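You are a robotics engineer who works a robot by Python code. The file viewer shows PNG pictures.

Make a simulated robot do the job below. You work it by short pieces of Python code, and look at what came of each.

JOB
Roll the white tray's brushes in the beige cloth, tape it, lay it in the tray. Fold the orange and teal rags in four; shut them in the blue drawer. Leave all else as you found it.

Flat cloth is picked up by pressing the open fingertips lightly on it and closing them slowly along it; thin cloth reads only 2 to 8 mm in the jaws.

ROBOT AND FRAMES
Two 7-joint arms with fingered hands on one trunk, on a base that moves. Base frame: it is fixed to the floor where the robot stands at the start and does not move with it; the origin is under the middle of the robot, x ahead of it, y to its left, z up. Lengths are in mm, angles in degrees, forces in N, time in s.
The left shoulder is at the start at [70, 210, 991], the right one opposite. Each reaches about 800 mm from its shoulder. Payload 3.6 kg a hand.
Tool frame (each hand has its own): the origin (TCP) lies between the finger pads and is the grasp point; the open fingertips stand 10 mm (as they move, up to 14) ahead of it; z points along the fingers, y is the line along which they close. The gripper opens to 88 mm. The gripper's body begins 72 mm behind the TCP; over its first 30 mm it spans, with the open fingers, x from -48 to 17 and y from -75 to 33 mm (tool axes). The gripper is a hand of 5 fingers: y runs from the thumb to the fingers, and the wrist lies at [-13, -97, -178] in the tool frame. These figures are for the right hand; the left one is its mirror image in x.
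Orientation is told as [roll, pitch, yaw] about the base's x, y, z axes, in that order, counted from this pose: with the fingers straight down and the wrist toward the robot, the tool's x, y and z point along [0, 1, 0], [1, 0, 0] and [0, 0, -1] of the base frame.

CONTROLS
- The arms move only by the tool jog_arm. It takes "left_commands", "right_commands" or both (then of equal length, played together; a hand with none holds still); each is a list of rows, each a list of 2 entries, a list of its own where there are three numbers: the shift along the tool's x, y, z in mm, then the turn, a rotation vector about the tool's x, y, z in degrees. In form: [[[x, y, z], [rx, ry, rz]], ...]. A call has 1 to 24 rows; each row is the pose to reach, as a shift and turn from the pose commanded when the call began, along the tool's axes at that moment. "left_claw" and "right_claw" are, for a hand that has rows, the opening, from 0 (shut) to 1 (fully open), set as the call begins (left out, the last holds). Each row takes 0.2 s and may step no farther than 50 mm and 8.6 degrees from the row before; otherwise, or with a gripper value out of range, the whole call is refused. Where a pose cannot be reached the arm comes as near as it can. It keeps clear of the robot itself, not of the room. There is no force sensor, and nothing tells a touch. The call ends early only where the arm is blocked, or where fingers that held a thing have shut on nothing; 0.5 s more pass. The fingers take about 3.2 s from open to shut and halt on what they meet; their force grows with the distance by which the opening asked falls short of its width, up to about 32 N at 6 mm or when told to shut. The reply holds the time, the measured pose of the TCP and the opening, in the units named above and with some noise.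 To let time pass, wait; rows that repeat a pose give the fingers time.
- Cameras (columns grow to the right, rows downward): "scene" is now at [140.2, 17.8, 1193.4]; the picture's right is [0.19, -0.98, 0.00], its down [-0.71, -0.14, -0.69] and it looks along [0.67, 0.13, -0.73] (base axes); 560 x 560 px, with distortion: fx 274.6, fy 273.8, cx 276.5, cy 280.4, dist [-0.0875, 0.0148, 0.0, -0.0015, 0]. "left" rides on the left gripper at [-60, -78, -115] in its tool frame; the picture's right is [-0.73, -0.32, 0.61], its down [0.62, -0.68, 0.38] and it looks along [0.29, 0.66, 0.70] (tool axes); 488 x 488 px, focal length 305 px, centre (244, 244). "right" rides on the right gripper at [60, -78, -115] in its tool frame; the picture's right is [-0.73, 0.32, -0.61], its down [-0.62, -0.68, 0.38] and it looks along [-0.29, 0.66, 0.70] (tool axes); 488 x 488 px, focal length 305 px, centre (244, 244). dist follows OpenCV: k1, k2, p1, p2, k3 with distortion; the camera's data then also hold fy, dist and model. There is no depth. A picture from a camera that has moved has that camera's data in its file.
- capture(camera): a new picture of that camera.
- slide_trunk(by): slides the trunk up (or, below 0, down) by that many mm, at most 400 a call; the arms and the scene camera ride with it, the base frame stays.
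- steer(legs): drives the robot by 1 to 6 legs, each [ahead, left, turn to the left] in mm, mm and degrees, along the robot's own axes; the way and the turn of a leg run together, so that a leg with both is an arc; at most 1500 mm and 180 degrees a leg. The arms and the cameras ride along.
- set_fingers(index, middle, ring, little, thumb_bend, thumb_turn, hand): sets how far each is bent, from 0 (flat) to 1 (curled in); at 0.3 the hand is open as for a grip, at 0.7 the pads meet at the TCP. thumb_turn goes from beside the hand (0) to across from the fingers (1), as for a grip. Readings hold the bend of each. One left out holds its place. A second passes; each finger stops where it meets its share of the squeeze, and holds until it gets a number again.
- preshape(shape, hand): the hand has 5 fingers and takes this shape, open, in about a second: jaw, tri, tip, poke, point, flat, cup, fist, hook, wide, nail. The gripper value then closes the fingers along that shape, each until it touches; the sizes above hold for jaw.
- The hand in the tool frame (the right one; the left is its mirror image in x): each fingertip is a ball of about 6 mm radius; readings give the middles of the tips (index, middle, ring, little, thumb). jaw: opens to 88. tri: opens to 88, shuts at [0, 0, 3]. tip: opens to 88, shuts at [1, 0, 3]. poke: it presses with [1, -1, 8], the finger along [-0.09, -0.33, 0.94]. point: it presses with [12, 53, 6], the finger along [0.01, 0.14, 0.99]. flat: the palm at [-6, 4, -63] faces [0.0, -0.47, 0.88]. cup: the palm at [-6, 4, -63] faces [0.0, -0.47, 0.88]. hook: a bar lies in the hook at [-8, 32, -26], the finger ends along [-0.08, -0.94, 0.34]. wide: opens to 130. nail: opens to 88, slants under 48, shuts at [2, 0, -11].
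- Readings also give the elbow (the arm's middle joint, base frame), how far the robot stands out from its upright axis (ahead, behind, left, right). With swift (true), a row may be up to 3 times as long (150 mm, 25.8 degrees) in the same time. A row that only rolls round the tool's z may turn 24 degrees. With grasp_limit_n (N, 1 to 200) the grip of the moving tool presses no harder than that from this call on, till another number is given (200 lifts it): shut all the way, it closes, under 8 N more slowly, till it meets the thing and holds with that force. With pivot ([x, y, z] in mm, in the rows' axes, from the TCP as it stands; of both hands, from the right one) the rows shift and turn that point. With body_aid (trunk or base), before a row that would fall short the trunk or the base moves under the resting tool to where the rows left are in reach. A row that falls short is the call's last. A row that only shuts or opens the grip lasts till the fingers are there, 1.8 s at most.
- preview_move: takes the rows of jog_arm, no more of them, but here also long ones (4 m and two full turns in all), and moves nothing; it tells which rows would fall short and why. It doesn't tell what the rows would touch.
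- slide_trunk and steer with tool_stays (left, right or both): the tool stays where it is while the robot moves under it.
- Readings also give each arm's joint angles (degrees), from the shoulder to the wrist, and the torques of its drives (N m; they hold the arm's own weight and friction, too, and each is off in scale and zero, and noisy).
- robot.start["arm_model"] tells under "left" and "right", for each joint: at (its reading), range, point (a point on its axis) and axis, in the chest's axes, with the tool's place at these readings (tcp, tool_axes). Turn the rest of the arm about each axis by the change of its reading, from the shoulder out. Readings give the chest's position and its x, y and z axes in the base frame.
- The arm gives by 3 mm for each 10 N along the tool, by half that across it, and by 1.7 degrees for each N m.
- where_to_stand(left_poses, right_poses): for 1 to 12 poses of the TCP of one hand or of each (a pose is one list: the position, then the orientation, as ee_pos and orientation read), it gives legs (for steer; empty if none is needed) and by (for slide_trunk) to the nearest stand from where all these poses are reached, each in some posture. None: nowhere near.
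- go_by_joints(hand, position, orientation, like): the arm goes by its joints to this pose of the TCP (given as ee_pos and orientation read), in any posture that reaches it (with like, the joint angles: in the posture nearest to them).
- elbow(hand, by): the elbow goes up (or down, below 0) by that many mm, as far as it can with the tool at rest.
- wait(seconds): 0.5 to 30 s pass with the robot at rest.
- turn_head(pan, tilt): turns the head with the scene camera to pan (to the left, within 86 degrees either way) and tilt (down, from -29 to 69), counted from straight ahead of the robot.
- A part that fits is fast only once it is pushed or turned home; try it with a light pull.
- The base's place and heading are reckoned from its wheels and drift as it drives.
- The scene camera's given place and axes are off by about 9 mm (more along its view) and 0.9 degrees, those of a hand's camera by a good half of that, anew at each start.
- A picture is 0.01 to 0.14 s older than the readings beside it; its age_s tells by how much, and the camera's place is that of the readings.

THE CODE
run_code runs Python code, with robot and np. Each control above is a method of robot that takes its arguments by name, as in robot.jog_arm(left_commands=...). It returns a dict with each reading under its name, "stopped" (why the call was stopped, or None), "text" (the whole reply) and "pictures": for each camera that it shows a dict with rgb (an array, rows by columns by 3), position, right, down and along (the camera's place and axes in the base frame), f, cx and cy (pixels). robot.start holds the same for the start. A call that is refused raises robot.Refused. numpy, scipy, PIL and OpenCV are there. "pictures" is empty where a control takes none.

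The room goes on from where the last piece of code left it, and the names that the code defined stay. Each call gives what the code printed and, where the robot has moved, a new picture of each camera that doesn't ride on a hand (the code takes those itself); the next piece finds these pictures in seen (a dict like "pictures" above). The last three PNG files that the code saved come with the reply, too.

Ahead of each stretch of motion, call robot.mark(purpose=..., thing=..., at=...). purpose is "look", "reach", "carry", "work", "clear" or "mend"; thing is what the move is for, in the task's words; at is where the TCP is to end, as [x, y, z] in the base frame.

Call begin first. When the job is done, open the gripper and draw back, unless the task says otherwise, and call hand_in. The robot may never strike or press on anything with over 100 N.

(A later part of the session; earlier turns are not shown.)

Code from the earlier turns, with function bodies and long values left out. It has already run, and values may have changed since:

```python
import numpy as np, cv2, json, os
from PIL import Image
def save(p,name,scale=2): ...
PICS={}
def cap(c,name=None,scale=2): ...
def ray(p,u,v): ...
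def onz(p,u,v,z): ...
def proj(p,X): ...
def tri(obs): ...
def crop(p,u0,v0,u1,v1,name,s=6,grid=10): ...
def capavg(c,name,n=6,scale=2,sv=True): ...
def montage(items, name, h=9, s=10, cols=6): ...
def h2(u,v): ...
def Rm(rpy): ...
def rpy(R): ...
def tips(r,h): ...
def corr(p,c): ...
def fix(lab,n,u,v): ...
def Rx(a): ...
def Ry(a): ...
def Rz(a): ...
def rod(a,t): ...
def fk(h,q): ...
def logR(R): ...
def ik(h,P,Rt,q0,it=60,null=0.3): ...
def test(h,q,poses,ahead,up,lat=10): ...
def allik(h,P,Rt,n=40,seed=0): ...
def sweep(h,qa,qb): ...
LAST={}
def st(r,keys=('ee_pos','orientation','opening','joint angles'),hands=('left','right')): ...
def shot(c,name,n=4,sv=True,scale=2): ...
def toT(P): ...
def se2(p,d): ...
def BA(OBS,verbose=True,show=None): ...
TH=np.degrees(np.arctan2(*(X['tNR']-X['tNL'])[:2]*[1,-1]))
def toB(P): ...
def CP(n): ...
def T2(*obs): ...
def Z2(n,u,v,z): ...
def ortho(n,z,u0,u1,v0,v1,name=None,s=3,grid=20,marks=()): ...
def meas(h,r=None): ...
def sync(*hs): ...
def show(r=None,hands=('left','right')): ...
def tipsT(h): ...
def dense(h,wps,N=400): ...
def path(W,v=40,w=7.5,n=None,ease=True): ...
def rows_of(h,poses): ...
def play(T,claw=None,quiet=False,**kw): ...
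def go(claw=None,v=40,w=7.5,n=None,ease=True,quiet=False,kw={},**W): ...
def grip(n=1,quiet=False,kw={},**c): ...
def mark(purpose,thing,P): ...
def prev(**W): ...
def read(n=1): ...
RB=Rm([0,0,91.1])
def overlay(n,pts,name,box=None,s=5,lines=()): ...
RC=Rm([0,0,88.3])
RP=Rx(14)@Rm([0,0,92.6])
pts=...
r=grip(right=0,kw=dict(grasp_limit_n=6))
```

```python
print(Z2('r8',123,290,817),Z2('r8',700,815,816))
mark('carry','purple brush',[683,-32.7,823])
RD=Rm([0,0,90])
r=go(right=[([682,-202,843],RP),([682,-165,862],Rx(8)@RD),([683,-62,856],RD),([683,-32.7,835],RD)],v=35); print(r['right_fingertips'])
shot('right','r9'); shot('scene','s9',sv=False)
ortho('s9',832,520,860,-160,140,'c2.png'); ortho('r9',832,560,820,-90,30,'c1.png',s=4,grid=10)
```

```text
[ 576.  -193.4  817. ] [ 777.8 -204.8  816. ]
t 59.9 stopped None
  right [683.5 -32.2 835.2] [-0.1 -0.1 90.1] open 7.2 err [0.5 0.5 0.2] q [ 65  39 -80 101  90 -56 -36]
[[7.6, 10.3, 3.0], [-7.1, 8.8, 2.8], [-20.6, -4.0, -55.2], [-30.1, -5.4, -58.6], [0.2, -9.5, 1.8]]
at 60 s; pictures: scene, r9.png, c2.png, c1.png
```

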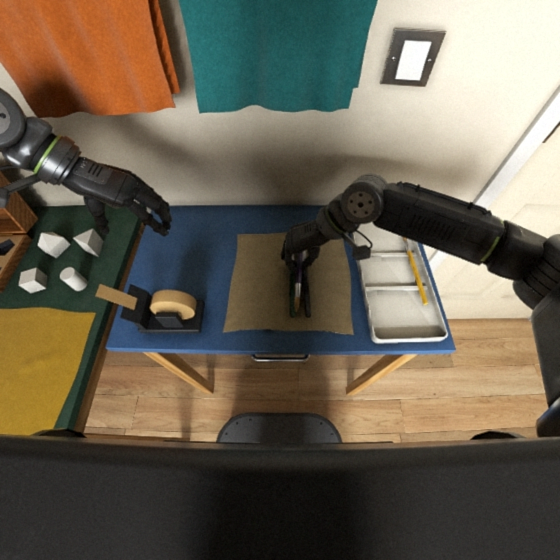

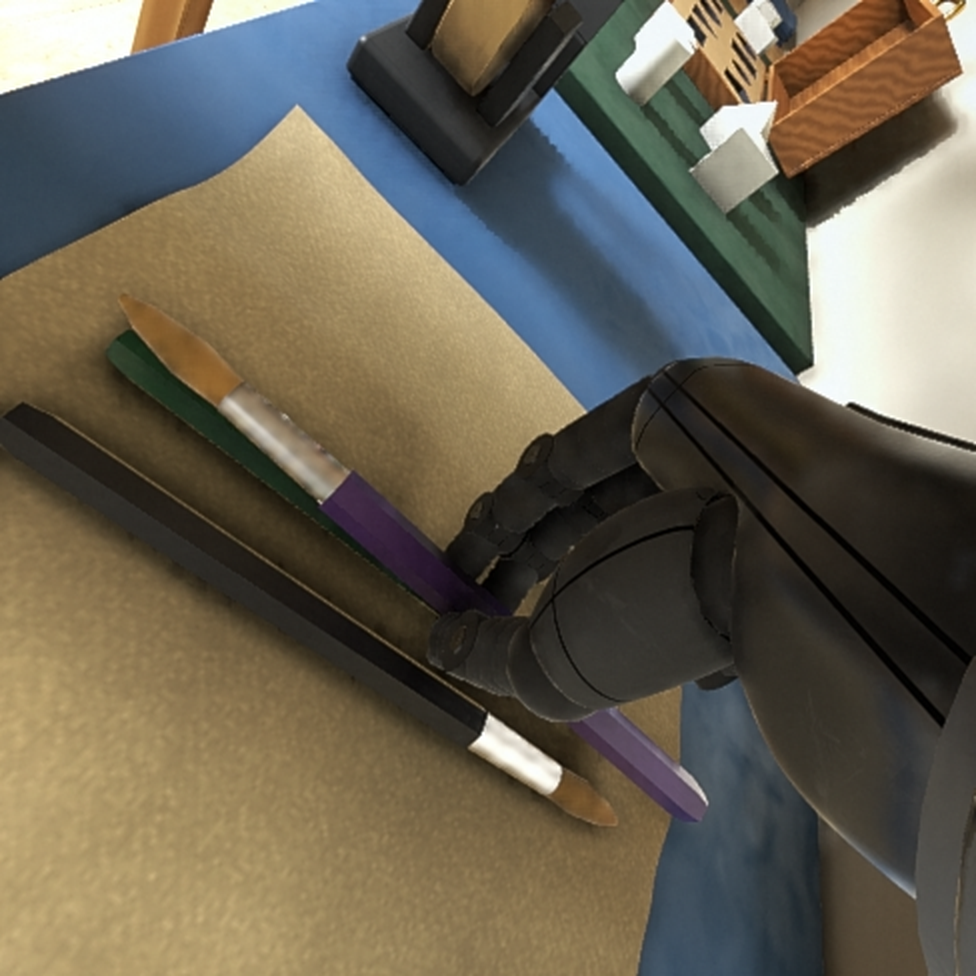

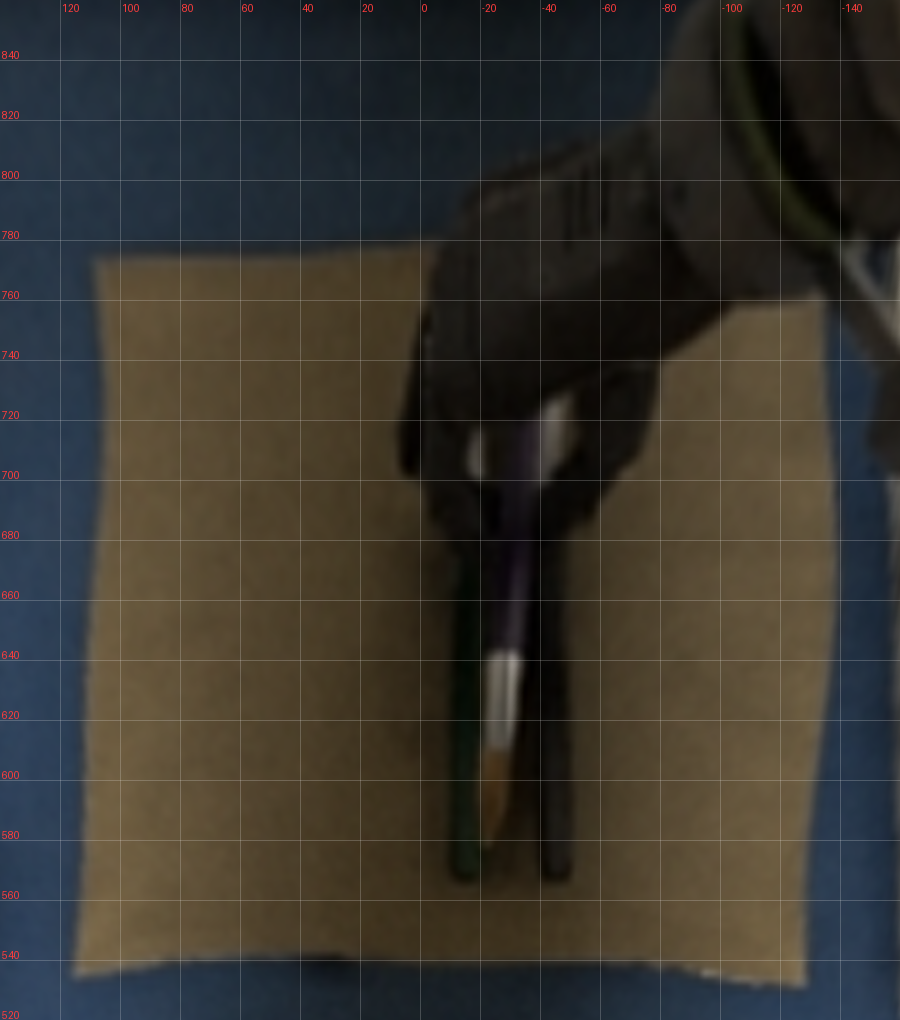

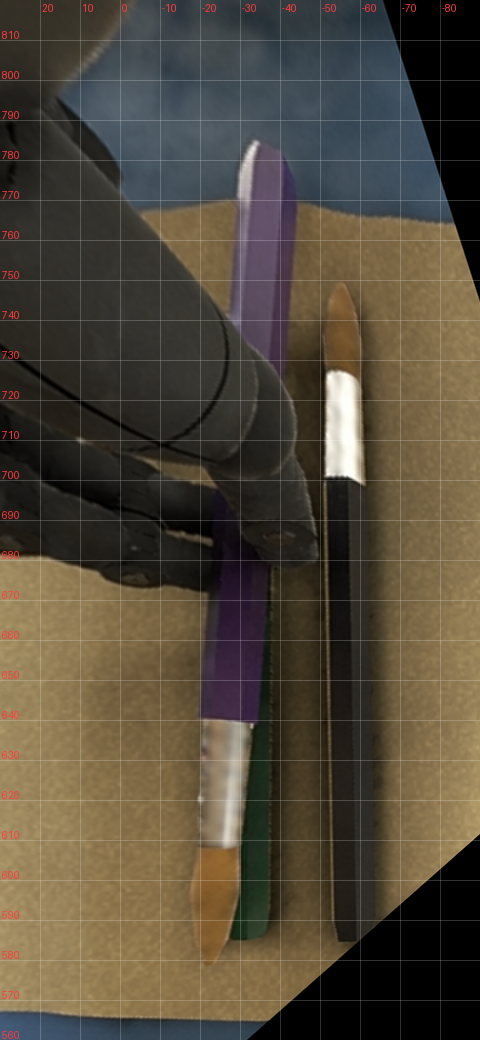

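```python
RD=Rm([0,0,95])
r=go(right=[([681,-33.2,822],RD)],v=8,w=3)
mark('clear','purple brush',[681,-36,845])
r=grip(right=18,kw=dict(grasp_limit_n=200))
RY=Rx(-10)@Rm([0,0,91.1])
mark('reach','yellow brush',[690,-289,819])
r=go(right=[([681,-34,843],RD),([683,-80,860],RD),([689,-250,860],RY),([690,-288.5,840],RY)],v=40,quiet=False)
print(tipsT('right'))
shot('right','r10',sv=False); shot('scene','s10',sv=False)
ortho('r10',816,580,820,-330,-200,'c1.png',s=4,grid=10); ortho('s10',808,520,860,-160,140,'c2.png')
```

```text
t 61.3 stopped None
  right [681.4 -32.6 822.2] [ 0.1 -0.1 94.7] open 7.2 err [0.4 0.6 0.2] q [ 64  38 -80  98  93 -57 -43]
t 62.4 stopped None
  right [681.4 -32.7 822.4] [ 0.1 -0.1 94.7] open 15.8 err [0.4 0.5 0.4] q [ 64  38 -80  98  93 -57 -43]
t 65.2 stopped None
  right [ 689.8 -289.   840.3] [ 0.2  9.8 91.1] open 18.2 err [-0.2 -0.5  0.3] q [ 65  65 -77  95 104 -70 -68]
[[ 682.3 -274.9  834.2]
 [ 696.9 -274.3  834.8]
 [ 711.2 -286.9  887.9]
 [ 721.5 -286.6  893.3]
 [ 689.9 -303.7  840.1]]
at 65 s; pictures: scene, c1.png, c2.png
```

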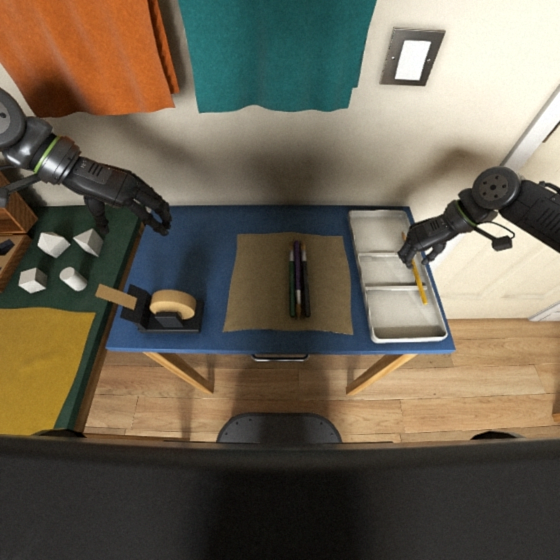

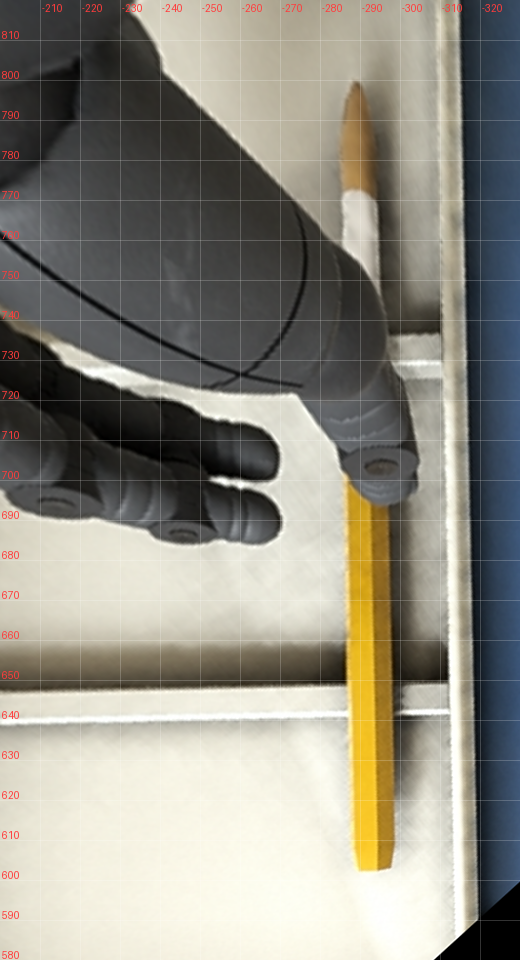

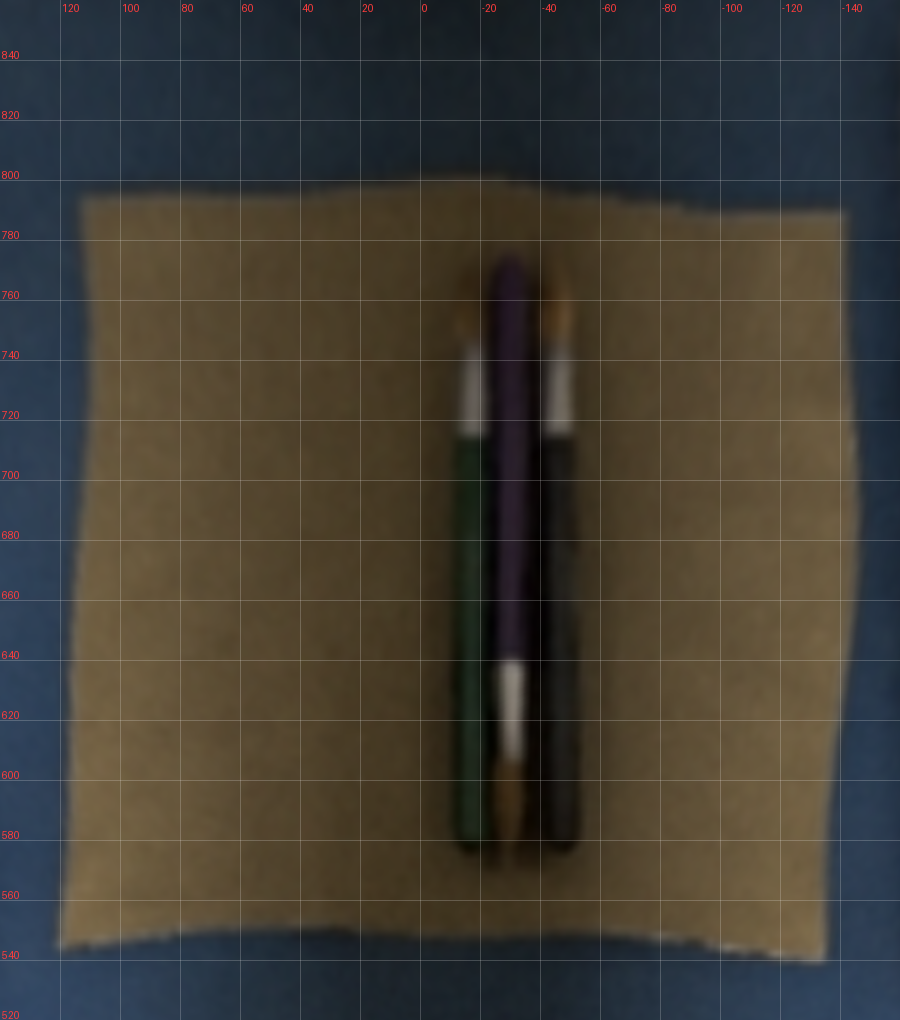

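```python
r=go(right=[([690,-288.3,823],RY),([690,-287.5,818.5],RY)],v=8)
assert meas('right')[0][2]<820.2
r=grip(right=0,kw=dict(grasp_limit_n=6)); print(r['right_fingertips'])
assert r['right_opening']>5.5
mark('carry','yellow brush',[666,-39,822])
RD=Rm([0,0,90.3])
r=go(right=[([690,-287,843],RY),([684,-240,864],Rx(-6)@RD),([669,-72,858],RD),([666,-39.3,836],RD)],v=35); print(r['right_fingertips'])
shot('right','r11'); shot('scene','s11',sv=False)
ortho('s11',833,520,860,-160,140,'c2.png'); ortho('r11',833,560,820,-90,30,'c1.png',s=4,grid=10)
```

```text
t 66.6 stopped None
  right [ 690.1 -287.8  818.5] [ 0.2  9.8 91.1] open 18.2 err [ 0.1 -0.3  0. ] q [ 63  64 -77  93 104 -68 -70]
t 68.2 stopped None
  right [ 689.9 -288.   818.5] [ 0.2  9.9 91.1] open 6.5 err [-0.1 -0.5  0. ] q [ 63  64 -77  93 104 -68 -70]
[[6.8, 9.1, 2.6], [-7.0, 9.1, 2.5], [-20.0, -6.1, -51.1], [-29.8, -6.3, -55.9], [0.3, -9.3, 3.0]]
t 70.9 stopped None
  right [666.4 -38.3 835.8] [ 0.   0.  90.4] open 6.3 err [ 0.4  1.  -0.2] q [ 65  42 -81 106  90 -55 -34]
[[6.8, 9.1, 2.6], [-7.1, 9.0, 3.0], [-21.7, -3.4, -54.2], [-30.6, -5.0, -59.0], [0.3, -9.3, 3.0]]
at 71 s; pictures: scene, r11.png, c2.png, c1.png
```

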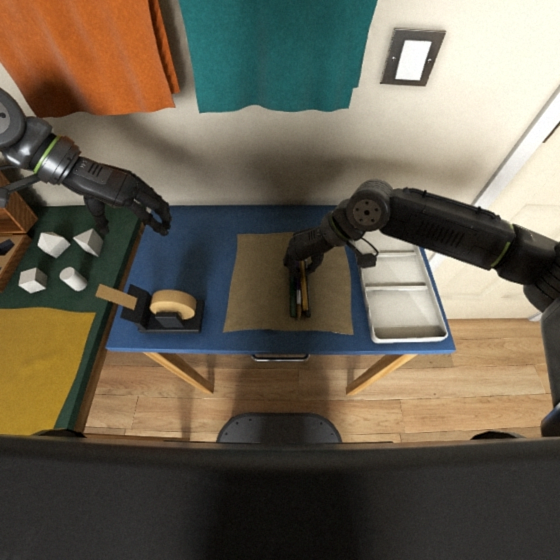

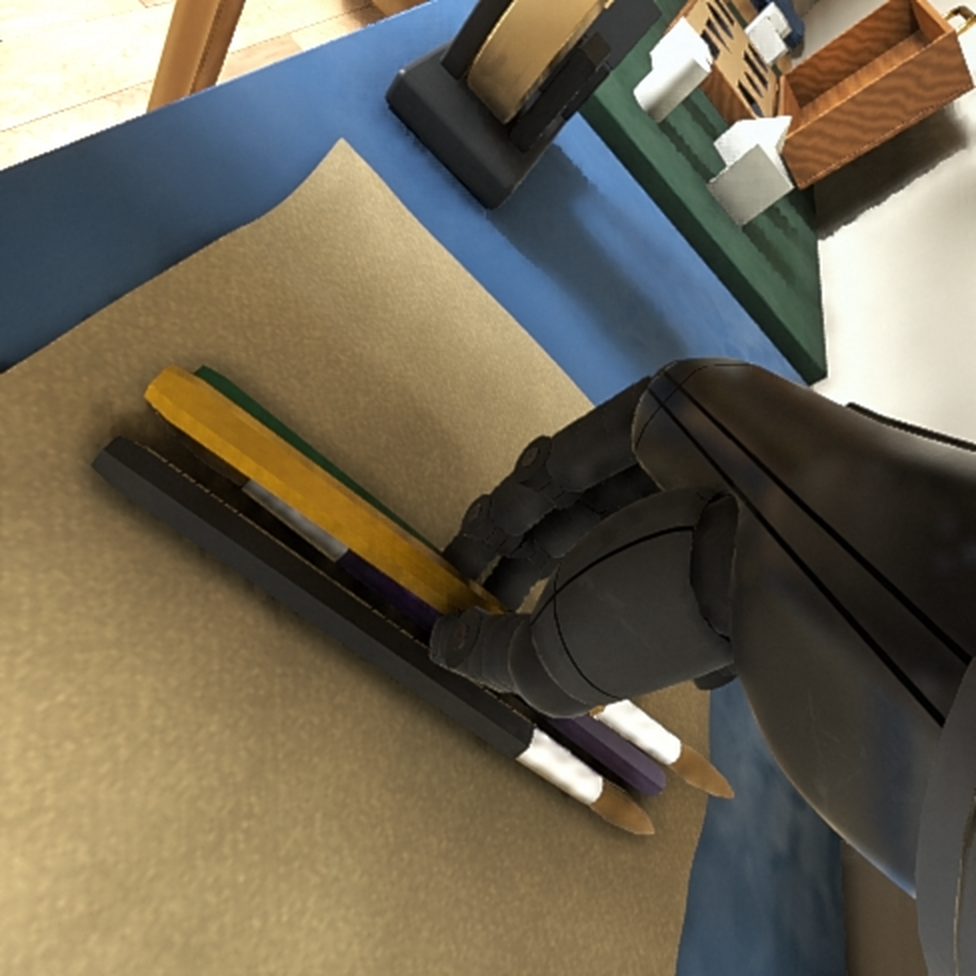

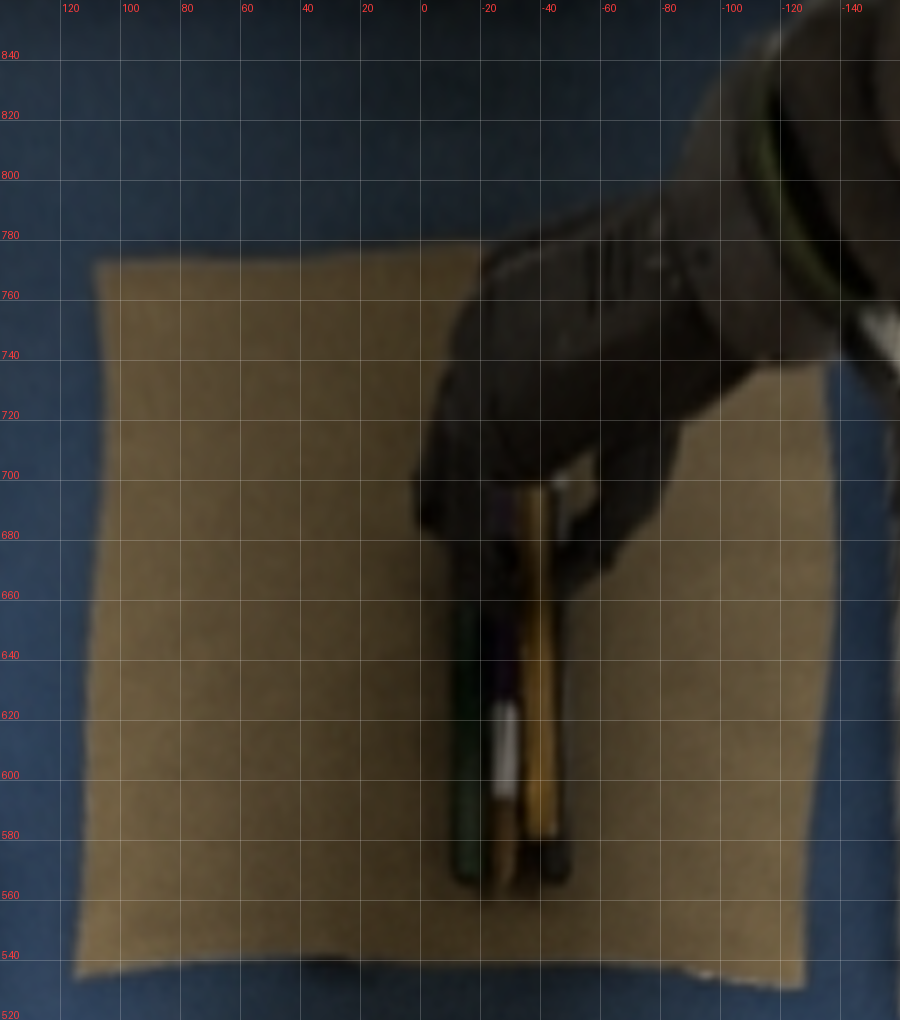

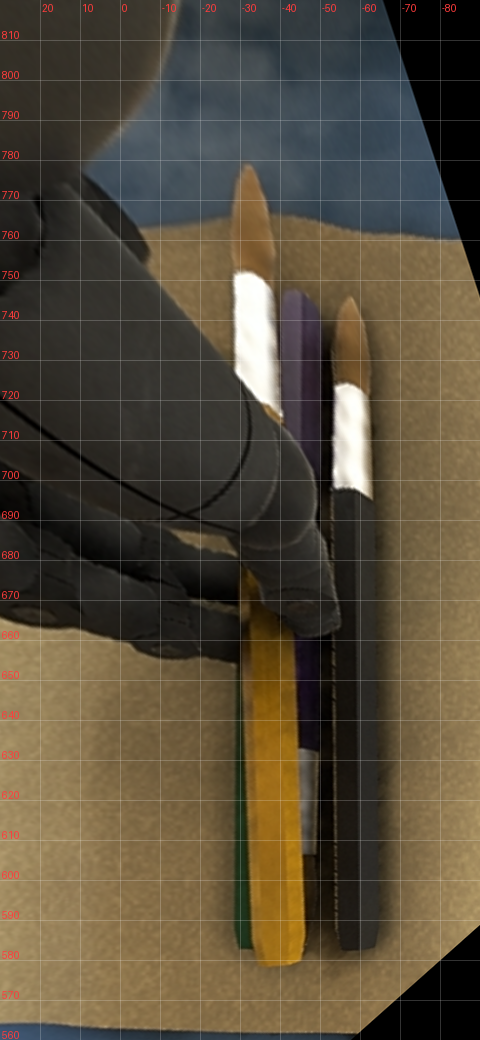

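```python
RD=Rm([0,0,89.2])
r=go(right=[([666,-40,822.5],RD)],v=8,w=3)
mark('clear','yellow brush',[670,-45,845])
r=grip(right=17,kw=dict(grasp_limit_n=200))
def chest():
    return toT(LAST['chest position']),Rz(-TH)@np.array(LAST['chest axes']).T
def iks(h,poses,q=None):
    c,Rc=chest(); q=np.array(LAST[h+'_joint angles']) if q is None else q
    for P,R in poses:
        q,e,er=ik(h,Rc.T@(np.array(P)-c),Rc.T@R,q); pts=fk(h,q)[2]@Rc.T+c
        print('  ',h,np.array(P),'q',q.round(0),'err',round(e,1),round(er,1),'elbow',pts[3].round(0),'wrist',pts[5].round(0))
    return q
RL=Rm([0,0,-90]); RR=Rm([0,0,90])
for uL,uR in ((605,738),(738,605)):
    iks('left',[([uL,-117,811],RL),([uL,-55,858],Rx(-10)@RL),([uL,-20,831],Rx(-25)@RL),([uL,30,820],Rx(-5)@RL)])
    iks('right',[([uR,-122,811],RR),([uR,-55,858],Rx(-10)@RR),([uR,-20,831],Rx(-25)@RR),([uR,30,820],Rx(-5)@RR)])
```

```text
t 72.2 stopped None
  right [666.5 -39.3 822.4] [ 0.1  0.1 89.5] open 6.3 err [ 0.5  0.7 -0.1] q [ 64  41 -82 105  88 -54 -34]
t 73.8 stopped None
  right [666.3 -39.2 822.5] [ 0.1  0.1 89.5] open 13.9 err [0.3 0.8 0. ] q [ 64  41 -82 105  88 -54 -34]
   left [ 605 -117  811] q [ 65.  14. -90.  99.  68. -51.  -6.] err 0.0 0.0 elbow [ 568.  268. 1010.] wrist [618. -20. 989.]
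   left [605 -55 858] q [ 61.  31. -81. 113.  75. -48. -14.] err 0.0 0.0 elbow [ 538.  353. 1010.] wrist [ 618.   71. 1016.]
   left [605 -20 831] q [ 40.  39. -65. 112.  89. -41. -44.] err 0.0 0.0 elbow [464. 392. 951.] wrist [618. 143. 951.]
   left [605  30 820] q [ 56.  43. -79. 116.  79. -50. -26.] err 0.0 0.0 elbow [ 497.  408. 1008.] wrist [618. 142. 989.]
   right [ 738 -122  811] q [ 64.  43. -79.  85. 104. -59. -59.] err 0.0 0.0 elbow [ 517. -388. 1039.] wrist [ 751. -219.  989.]
   right [738 -55 858] q [ 80.  33. -91.  87.  99. -61. -40.] err 0.0 0.0 elbow [ 564. -341. 1091.] wrist [ 751. -120. 1050.]
   right [738 -20 831] q [  85.   18. -102.   79.   94.  -65.  -30.] err 0.0 0.0 elbow [ 593. -268. 1107.] wrist [ 751.  -33. 1033.]
   right [738  30 820] q [ 71.  21. -86.  79.  93. -57. -38.] err 0.0 0.0 elbow [ 576. -282. 1046.] wrist [ 751.  -51. 1006.]
   left [ 738 -117  811] q [ 67.   4. -82.  64.  89. -55. -39.] err 0.0 0.0 elbow [ 578.  214. 1024.] wrist [751. -20. 989.]
   left [738 -55 858] q [ 65.  20. -75.  80.  96. -54. -44.] err 0.0 0.0 elbow [ 566.  298. 1021.] wrist [ 751.   71. 1016.]
   left [738 -20 831] q [ 48.  24. -58.  78. 104. -55. -65.] err 0.0 0.0 elbow [519. 322. 958.] wrist [751. 143. 951.]
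   left [738  30 820] q [ 63.  30. -76.  82.  98. -56. -50.] err 0.0 0.0 elbow [ 545.  348. 1018.] wrist [751. 142. 989.]
   right [ 605 -122  811] q [ 54.  59. -77. 118.  89. -52. -41.] err 0.0 0.0 elbow [ 446. -450. 1040.] wrist [ 618. -219.  989.]
   right [605 -55 858] q [ 78.  45. -94. 121.  83. -58. -15.] err 0.0 0.0 elbow [ 528. -395. 1088.] wrist [ 618. -120. 1050.]
   right [605 -20 831] q [  87.   26. -107.  113.   81.  -62.   -2.] err 0.0 0.0 elbow [ 582. -310. 1119.] wrist [ 618.  -33. 1033.]
   right [605  30 820] q [ 69.  31. -92. 112.  73. -54.  -9.] err 0.0 0.0 elbow [ 553. -334. 1039.] wrist [ 618.  -51. 1006.]
at 74 s; pictures: scene
```

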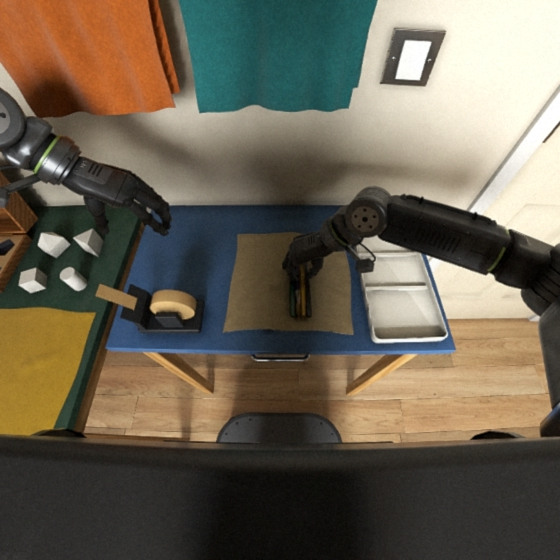

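```python
mark('reach','beige cloth',[738,-122,810])
r=robot.preshape(shape='tri',hand='left'); show(r,['left'])
RL=Rm([0,0,-91.5]); RR=Rm([0,0,88.5])
r=go(right=[([668,-42,848],RR),([705,-90,862],RR),([735,-120,848],RR),([738,-122,830],RR)],
     left=[([632,190,975],RL),([612,40,915],RL),([605,-95,865],RL),([605,-117,830],RL)],v=36,claw={'left':28,'right':28})
print(tipsT('right')[[0,1,4]]); print(tipsT('left')[[0,1,4]]); print(toT(r['left_elbow']),toT(r['right_elbow']))
shot('right','r12'); shot('left','l12'); shot('scene','s12',sv=False)
a=ortho('r12',802.5,520,820,-180,20,'c1.png',grid=10); b=ortho('l12',802.5,520,820,-180,20,'c2.png',grid=10)
Image.fromarray(np.hstack([np.array(Image.open('c1.png')),np.array(Image.open('c2.png'))])).save('c1.png'); os.remove('c2.png')
```

```text
t 74.7 stopped None
  left [642.1 240.6 999.5] [ -0.2   0.  -89.9] open 86.2 err [ 0.   0.5 -0.1] q [ 82  72 -74 113 119 -75 -51]
t 78.8 stopped None
  right [ 737.9 -121.9  830.1] [ 0.2  0.  88.6] open 24.7 err [-0.1  0.1  0.1] q [ 65  44 -77  88 102 -61 -55]
  left [ 605.6 -117.4  830.2] [  0.   -0.1 -91.6] open 29.0 err [ 0.6 -0.4  0.2] q [ 70  14 -93 101  73 -49  -5]
[[ 731.3 -101.7  826.3]
 [ 745.2 -102.4  827. ]
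 [ 736.8 -141.3  827.1]]
[[ 598.3 -137.2  827.2]
 [ 611.3 -138.7  827.1]
 [ 605.6  -97.4  828.4]]
[ 578.   268.6 1038. ] [ 514.3 -394.3 1045. ]
at 79 s; pictures: scene, r12.png, l12.png, c1.png
```

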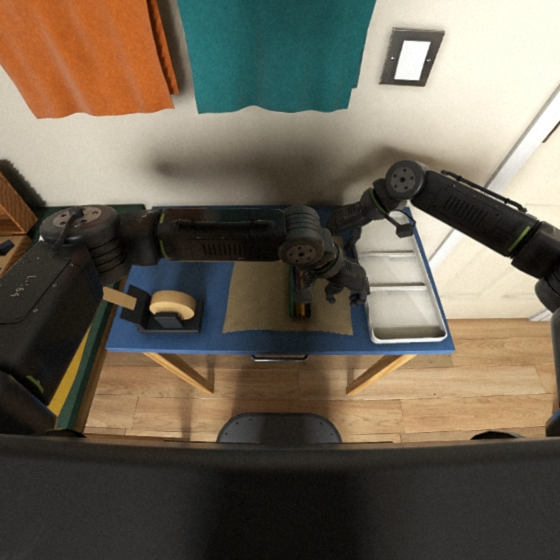

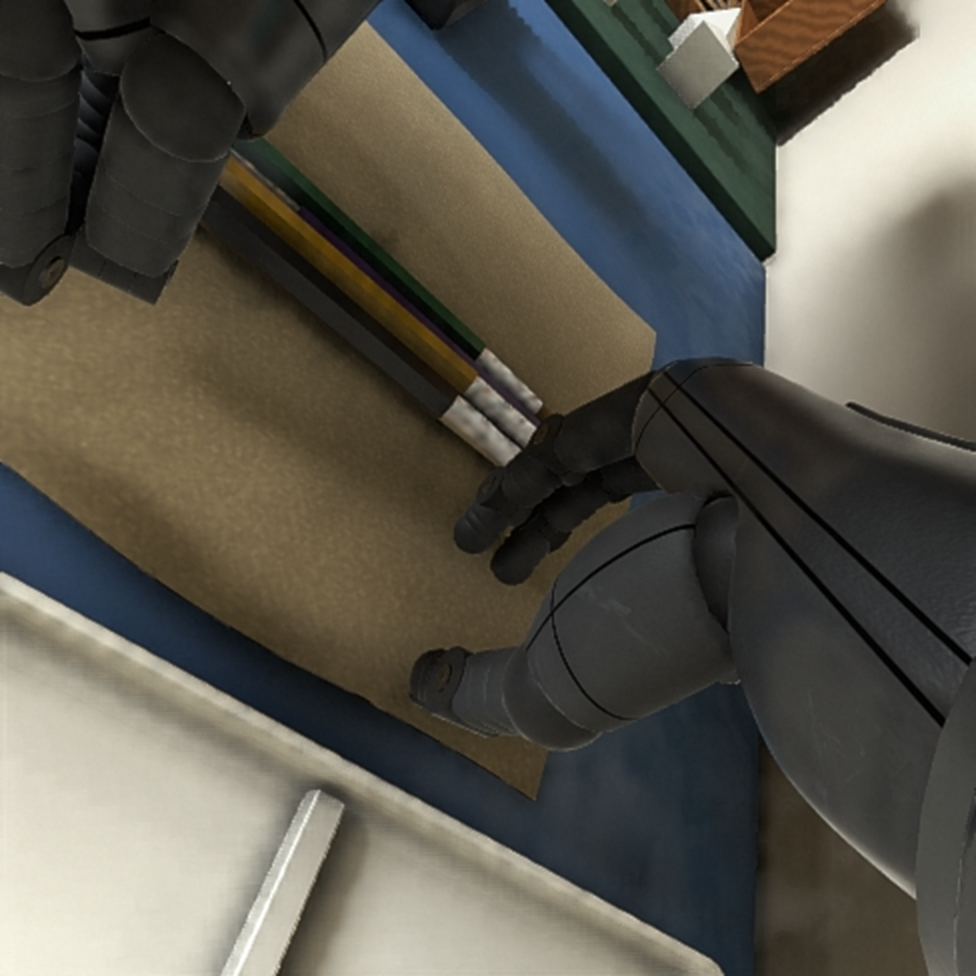

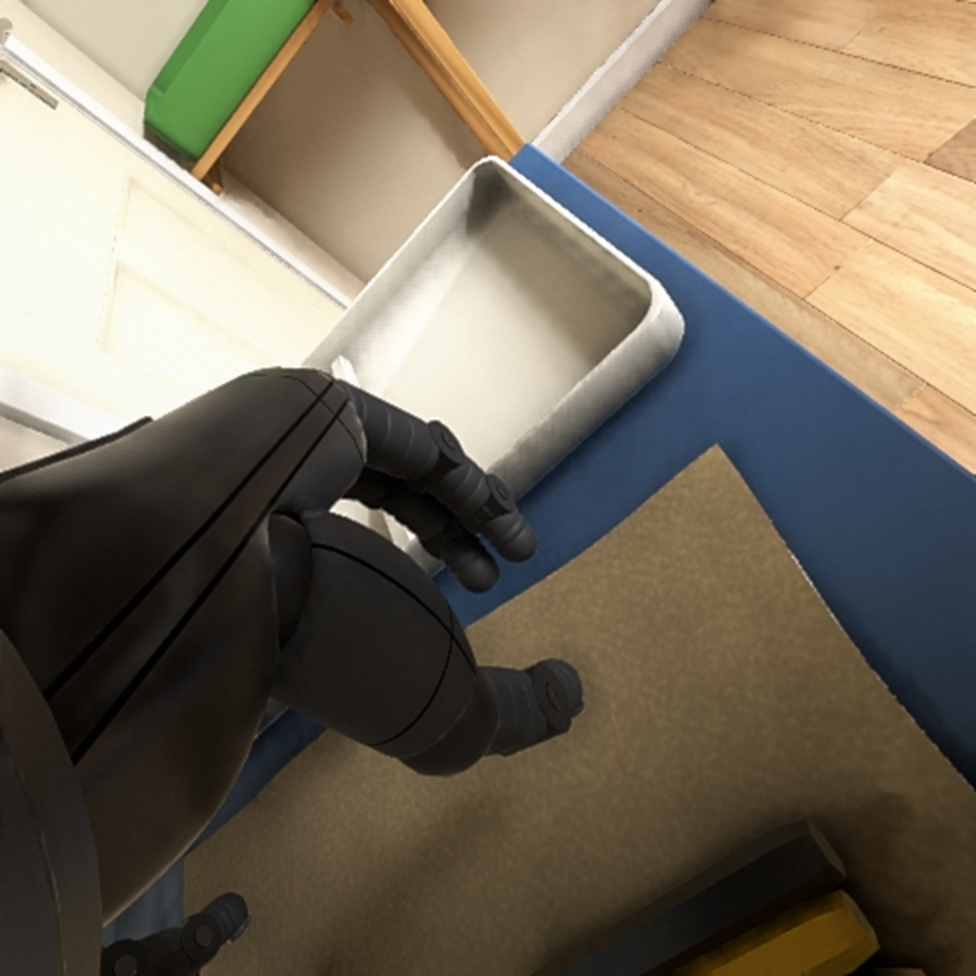

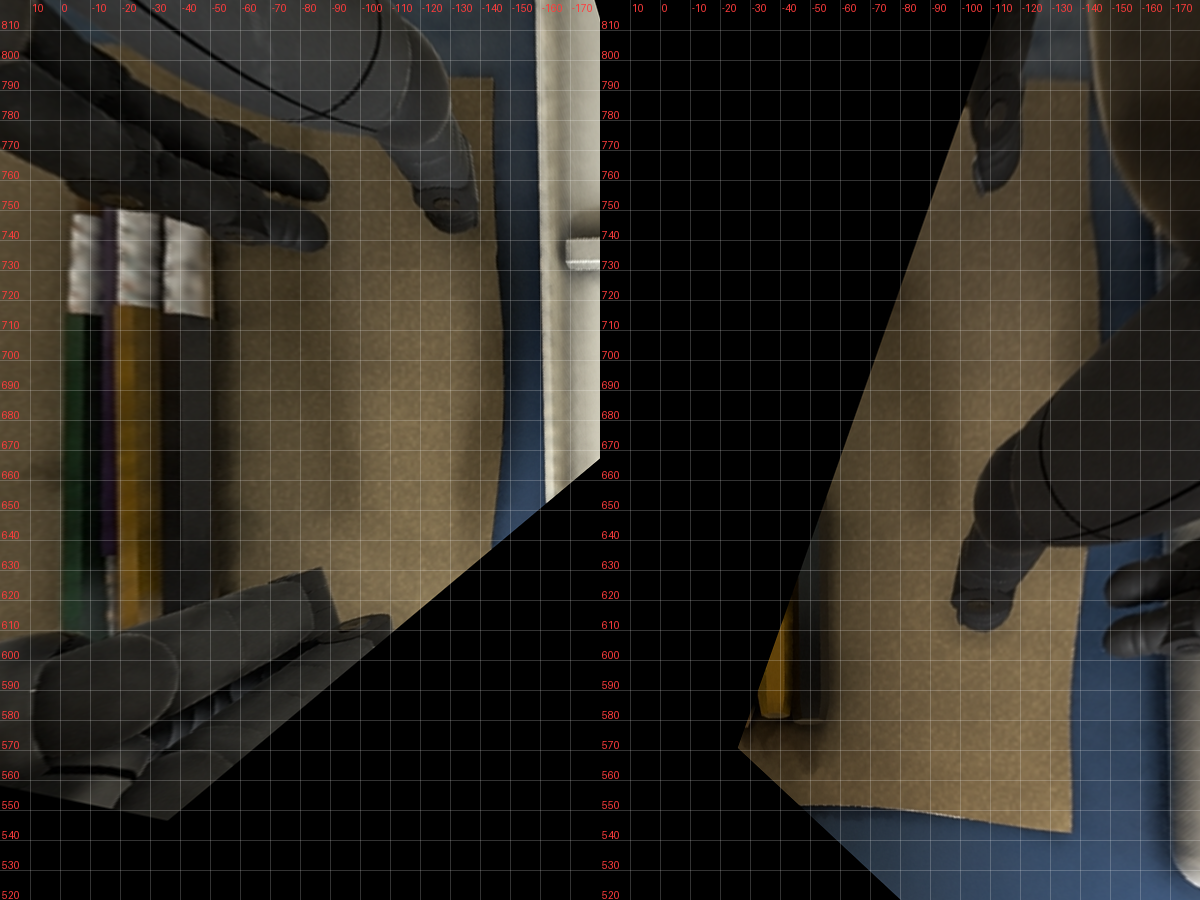

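```python
RL=Rx(-1.5)@Rm([0,0,-91.5])
r=go(right=[([738,-120.5,815],RR),([738,-120.5,809.5],RR)],left=[([605,-112,815],RL),([605,-112,809.5],RL)],v=6)
print(tipsT('right')[[0,1,4]]); print(tipsT('left')[[0,1,4]])
```

```text
t 80.6 stopped None
  right [ 737.9 -120.3  810.3] [ 0.2  0.1 88.6] open 27.0 err [-0.1  0.2  0.8] q [ 63  43 -77  86 101 -59 -57]
  left [ 605.2 -112.3  810.7] [  0.   -1.5 -91.6] open 29.0 err [ 0.2 -0.3  1.2] q [ 68  16 -94 101  72 -46  -7]
[[ 731.3 -100.8  807.4]
 [ 745.2 -100.9  807.1]
 [ 738.3 -141.3  807.4]]
[[ 598.  -132.   808.2]
 [ 610.9 -133.6  808.2]
 [ 605.3  -92.3  808.4]]
at 81 s; pictures: scene
```

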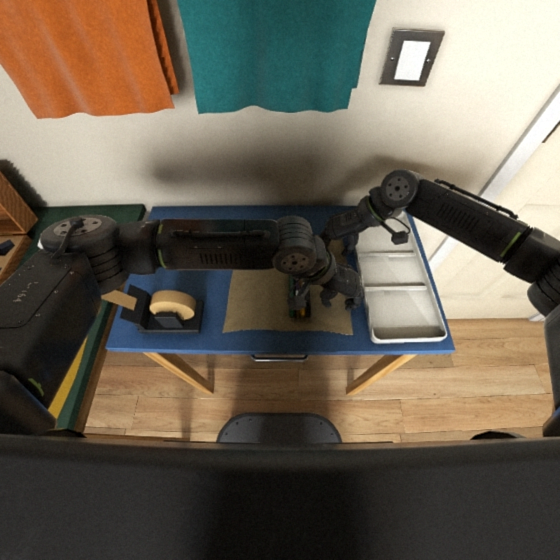

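```python
mark('work','beige cloth',[738,-108,810])
r=go(right=[([738,-108.5,809.5],RR)],left=[([605,-100,809.7],RL)],n=7,claw={'left':0,'right':0},kw=dict(grasp_limit_n=12))
print(r['right_fingertips'],r['left_fingertips'])
shot('right','r13'); shot('left','l13')
```

```text
t 84.2 stopped None
  right [ 738.1 -108.7  810.1] [ 0.2  0.1 88.6] open 0.0 err [ 0.1 -0.2  0.6] q [ 63  42 -77  86 100 -59 -55]
  left [ 605.  -100.3  810.8] [  0.   -1.5 -91.6] open 0.0 err [-0.  -0.3  1.1] q [ 68  18 -93 102  72 -46  -8]
[[8.8, -1.3, 1.9], [-7.8, -2.1, 2.9], [-20.9, -3.7, -55.1], [-31.0, -4.7, -58.6], [-0.3, -1.7, 2.3]] [[-9.3, -0.1, 3.4], [7.0, -2.8, 3.4], [21.1, -4.8, -54.1], [30.6, -4.1, -58.0], [-1.5, -1.7, 2.8]]
at 84 s; pictures: scene, r13.png, l13.png
```

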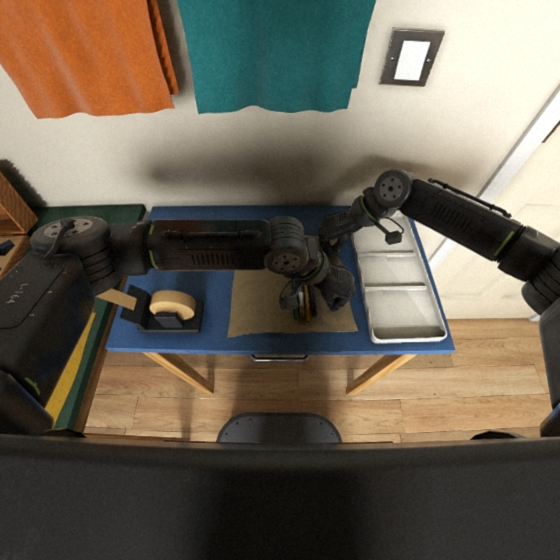

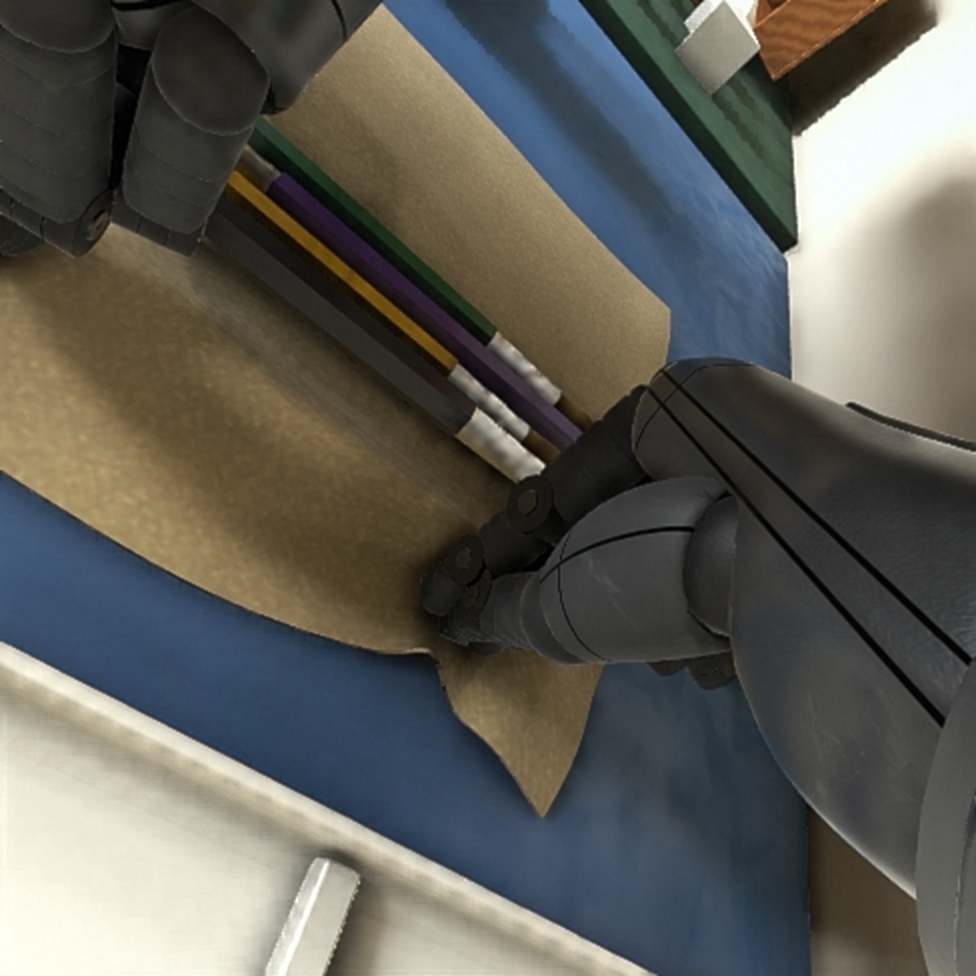

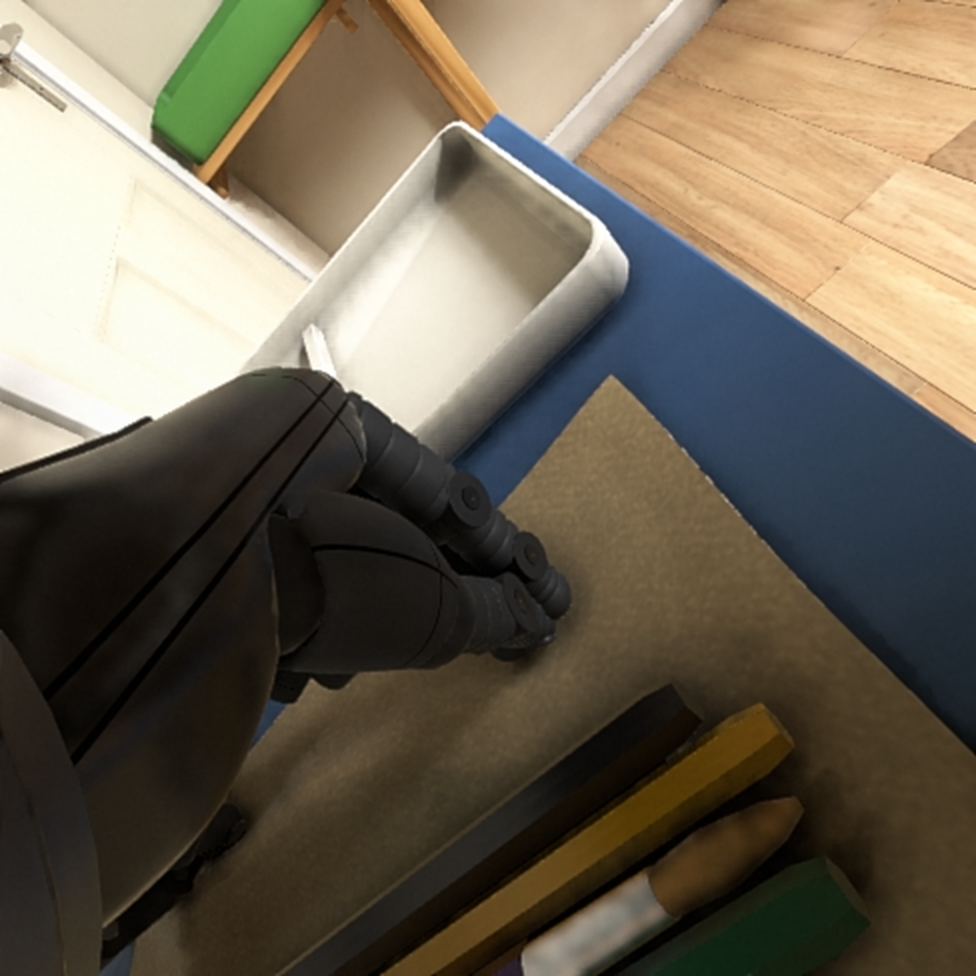

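```python
def enh(p,g=.6):
    q=dict(p); q['rgb']=(255*(p['rgb']/255.)**g).astype(np.uint8); return q
crop(enh(PICS['r13']),150,230,350,420,'c1.png',5,0); crop(enh(PICS['l13']),80,220,330,460,'c2.png',4,0)
shot('scene','s13',sv=False)
def ortho2(names,z,u0,u1,v0,v1,name,s=3,grid=10):
    ims=[]
    for n in names:
        ortho(n,z,u0,u1,v0,v1,'/tmp/_o.png',s=s,grid=grid); ims.append(np.array(Image.open('/tmp/_o.png')))
    Image.fromarray((255*(np.hstack(ims)/255.)**.7).astype(np.uint8)).save(name)
ortho2(['r13','l13'],802.5,520,820,-180,20,'c3.png')
```

```text
at 84 s; pictures: c2.png, _o.png, c3.png
```

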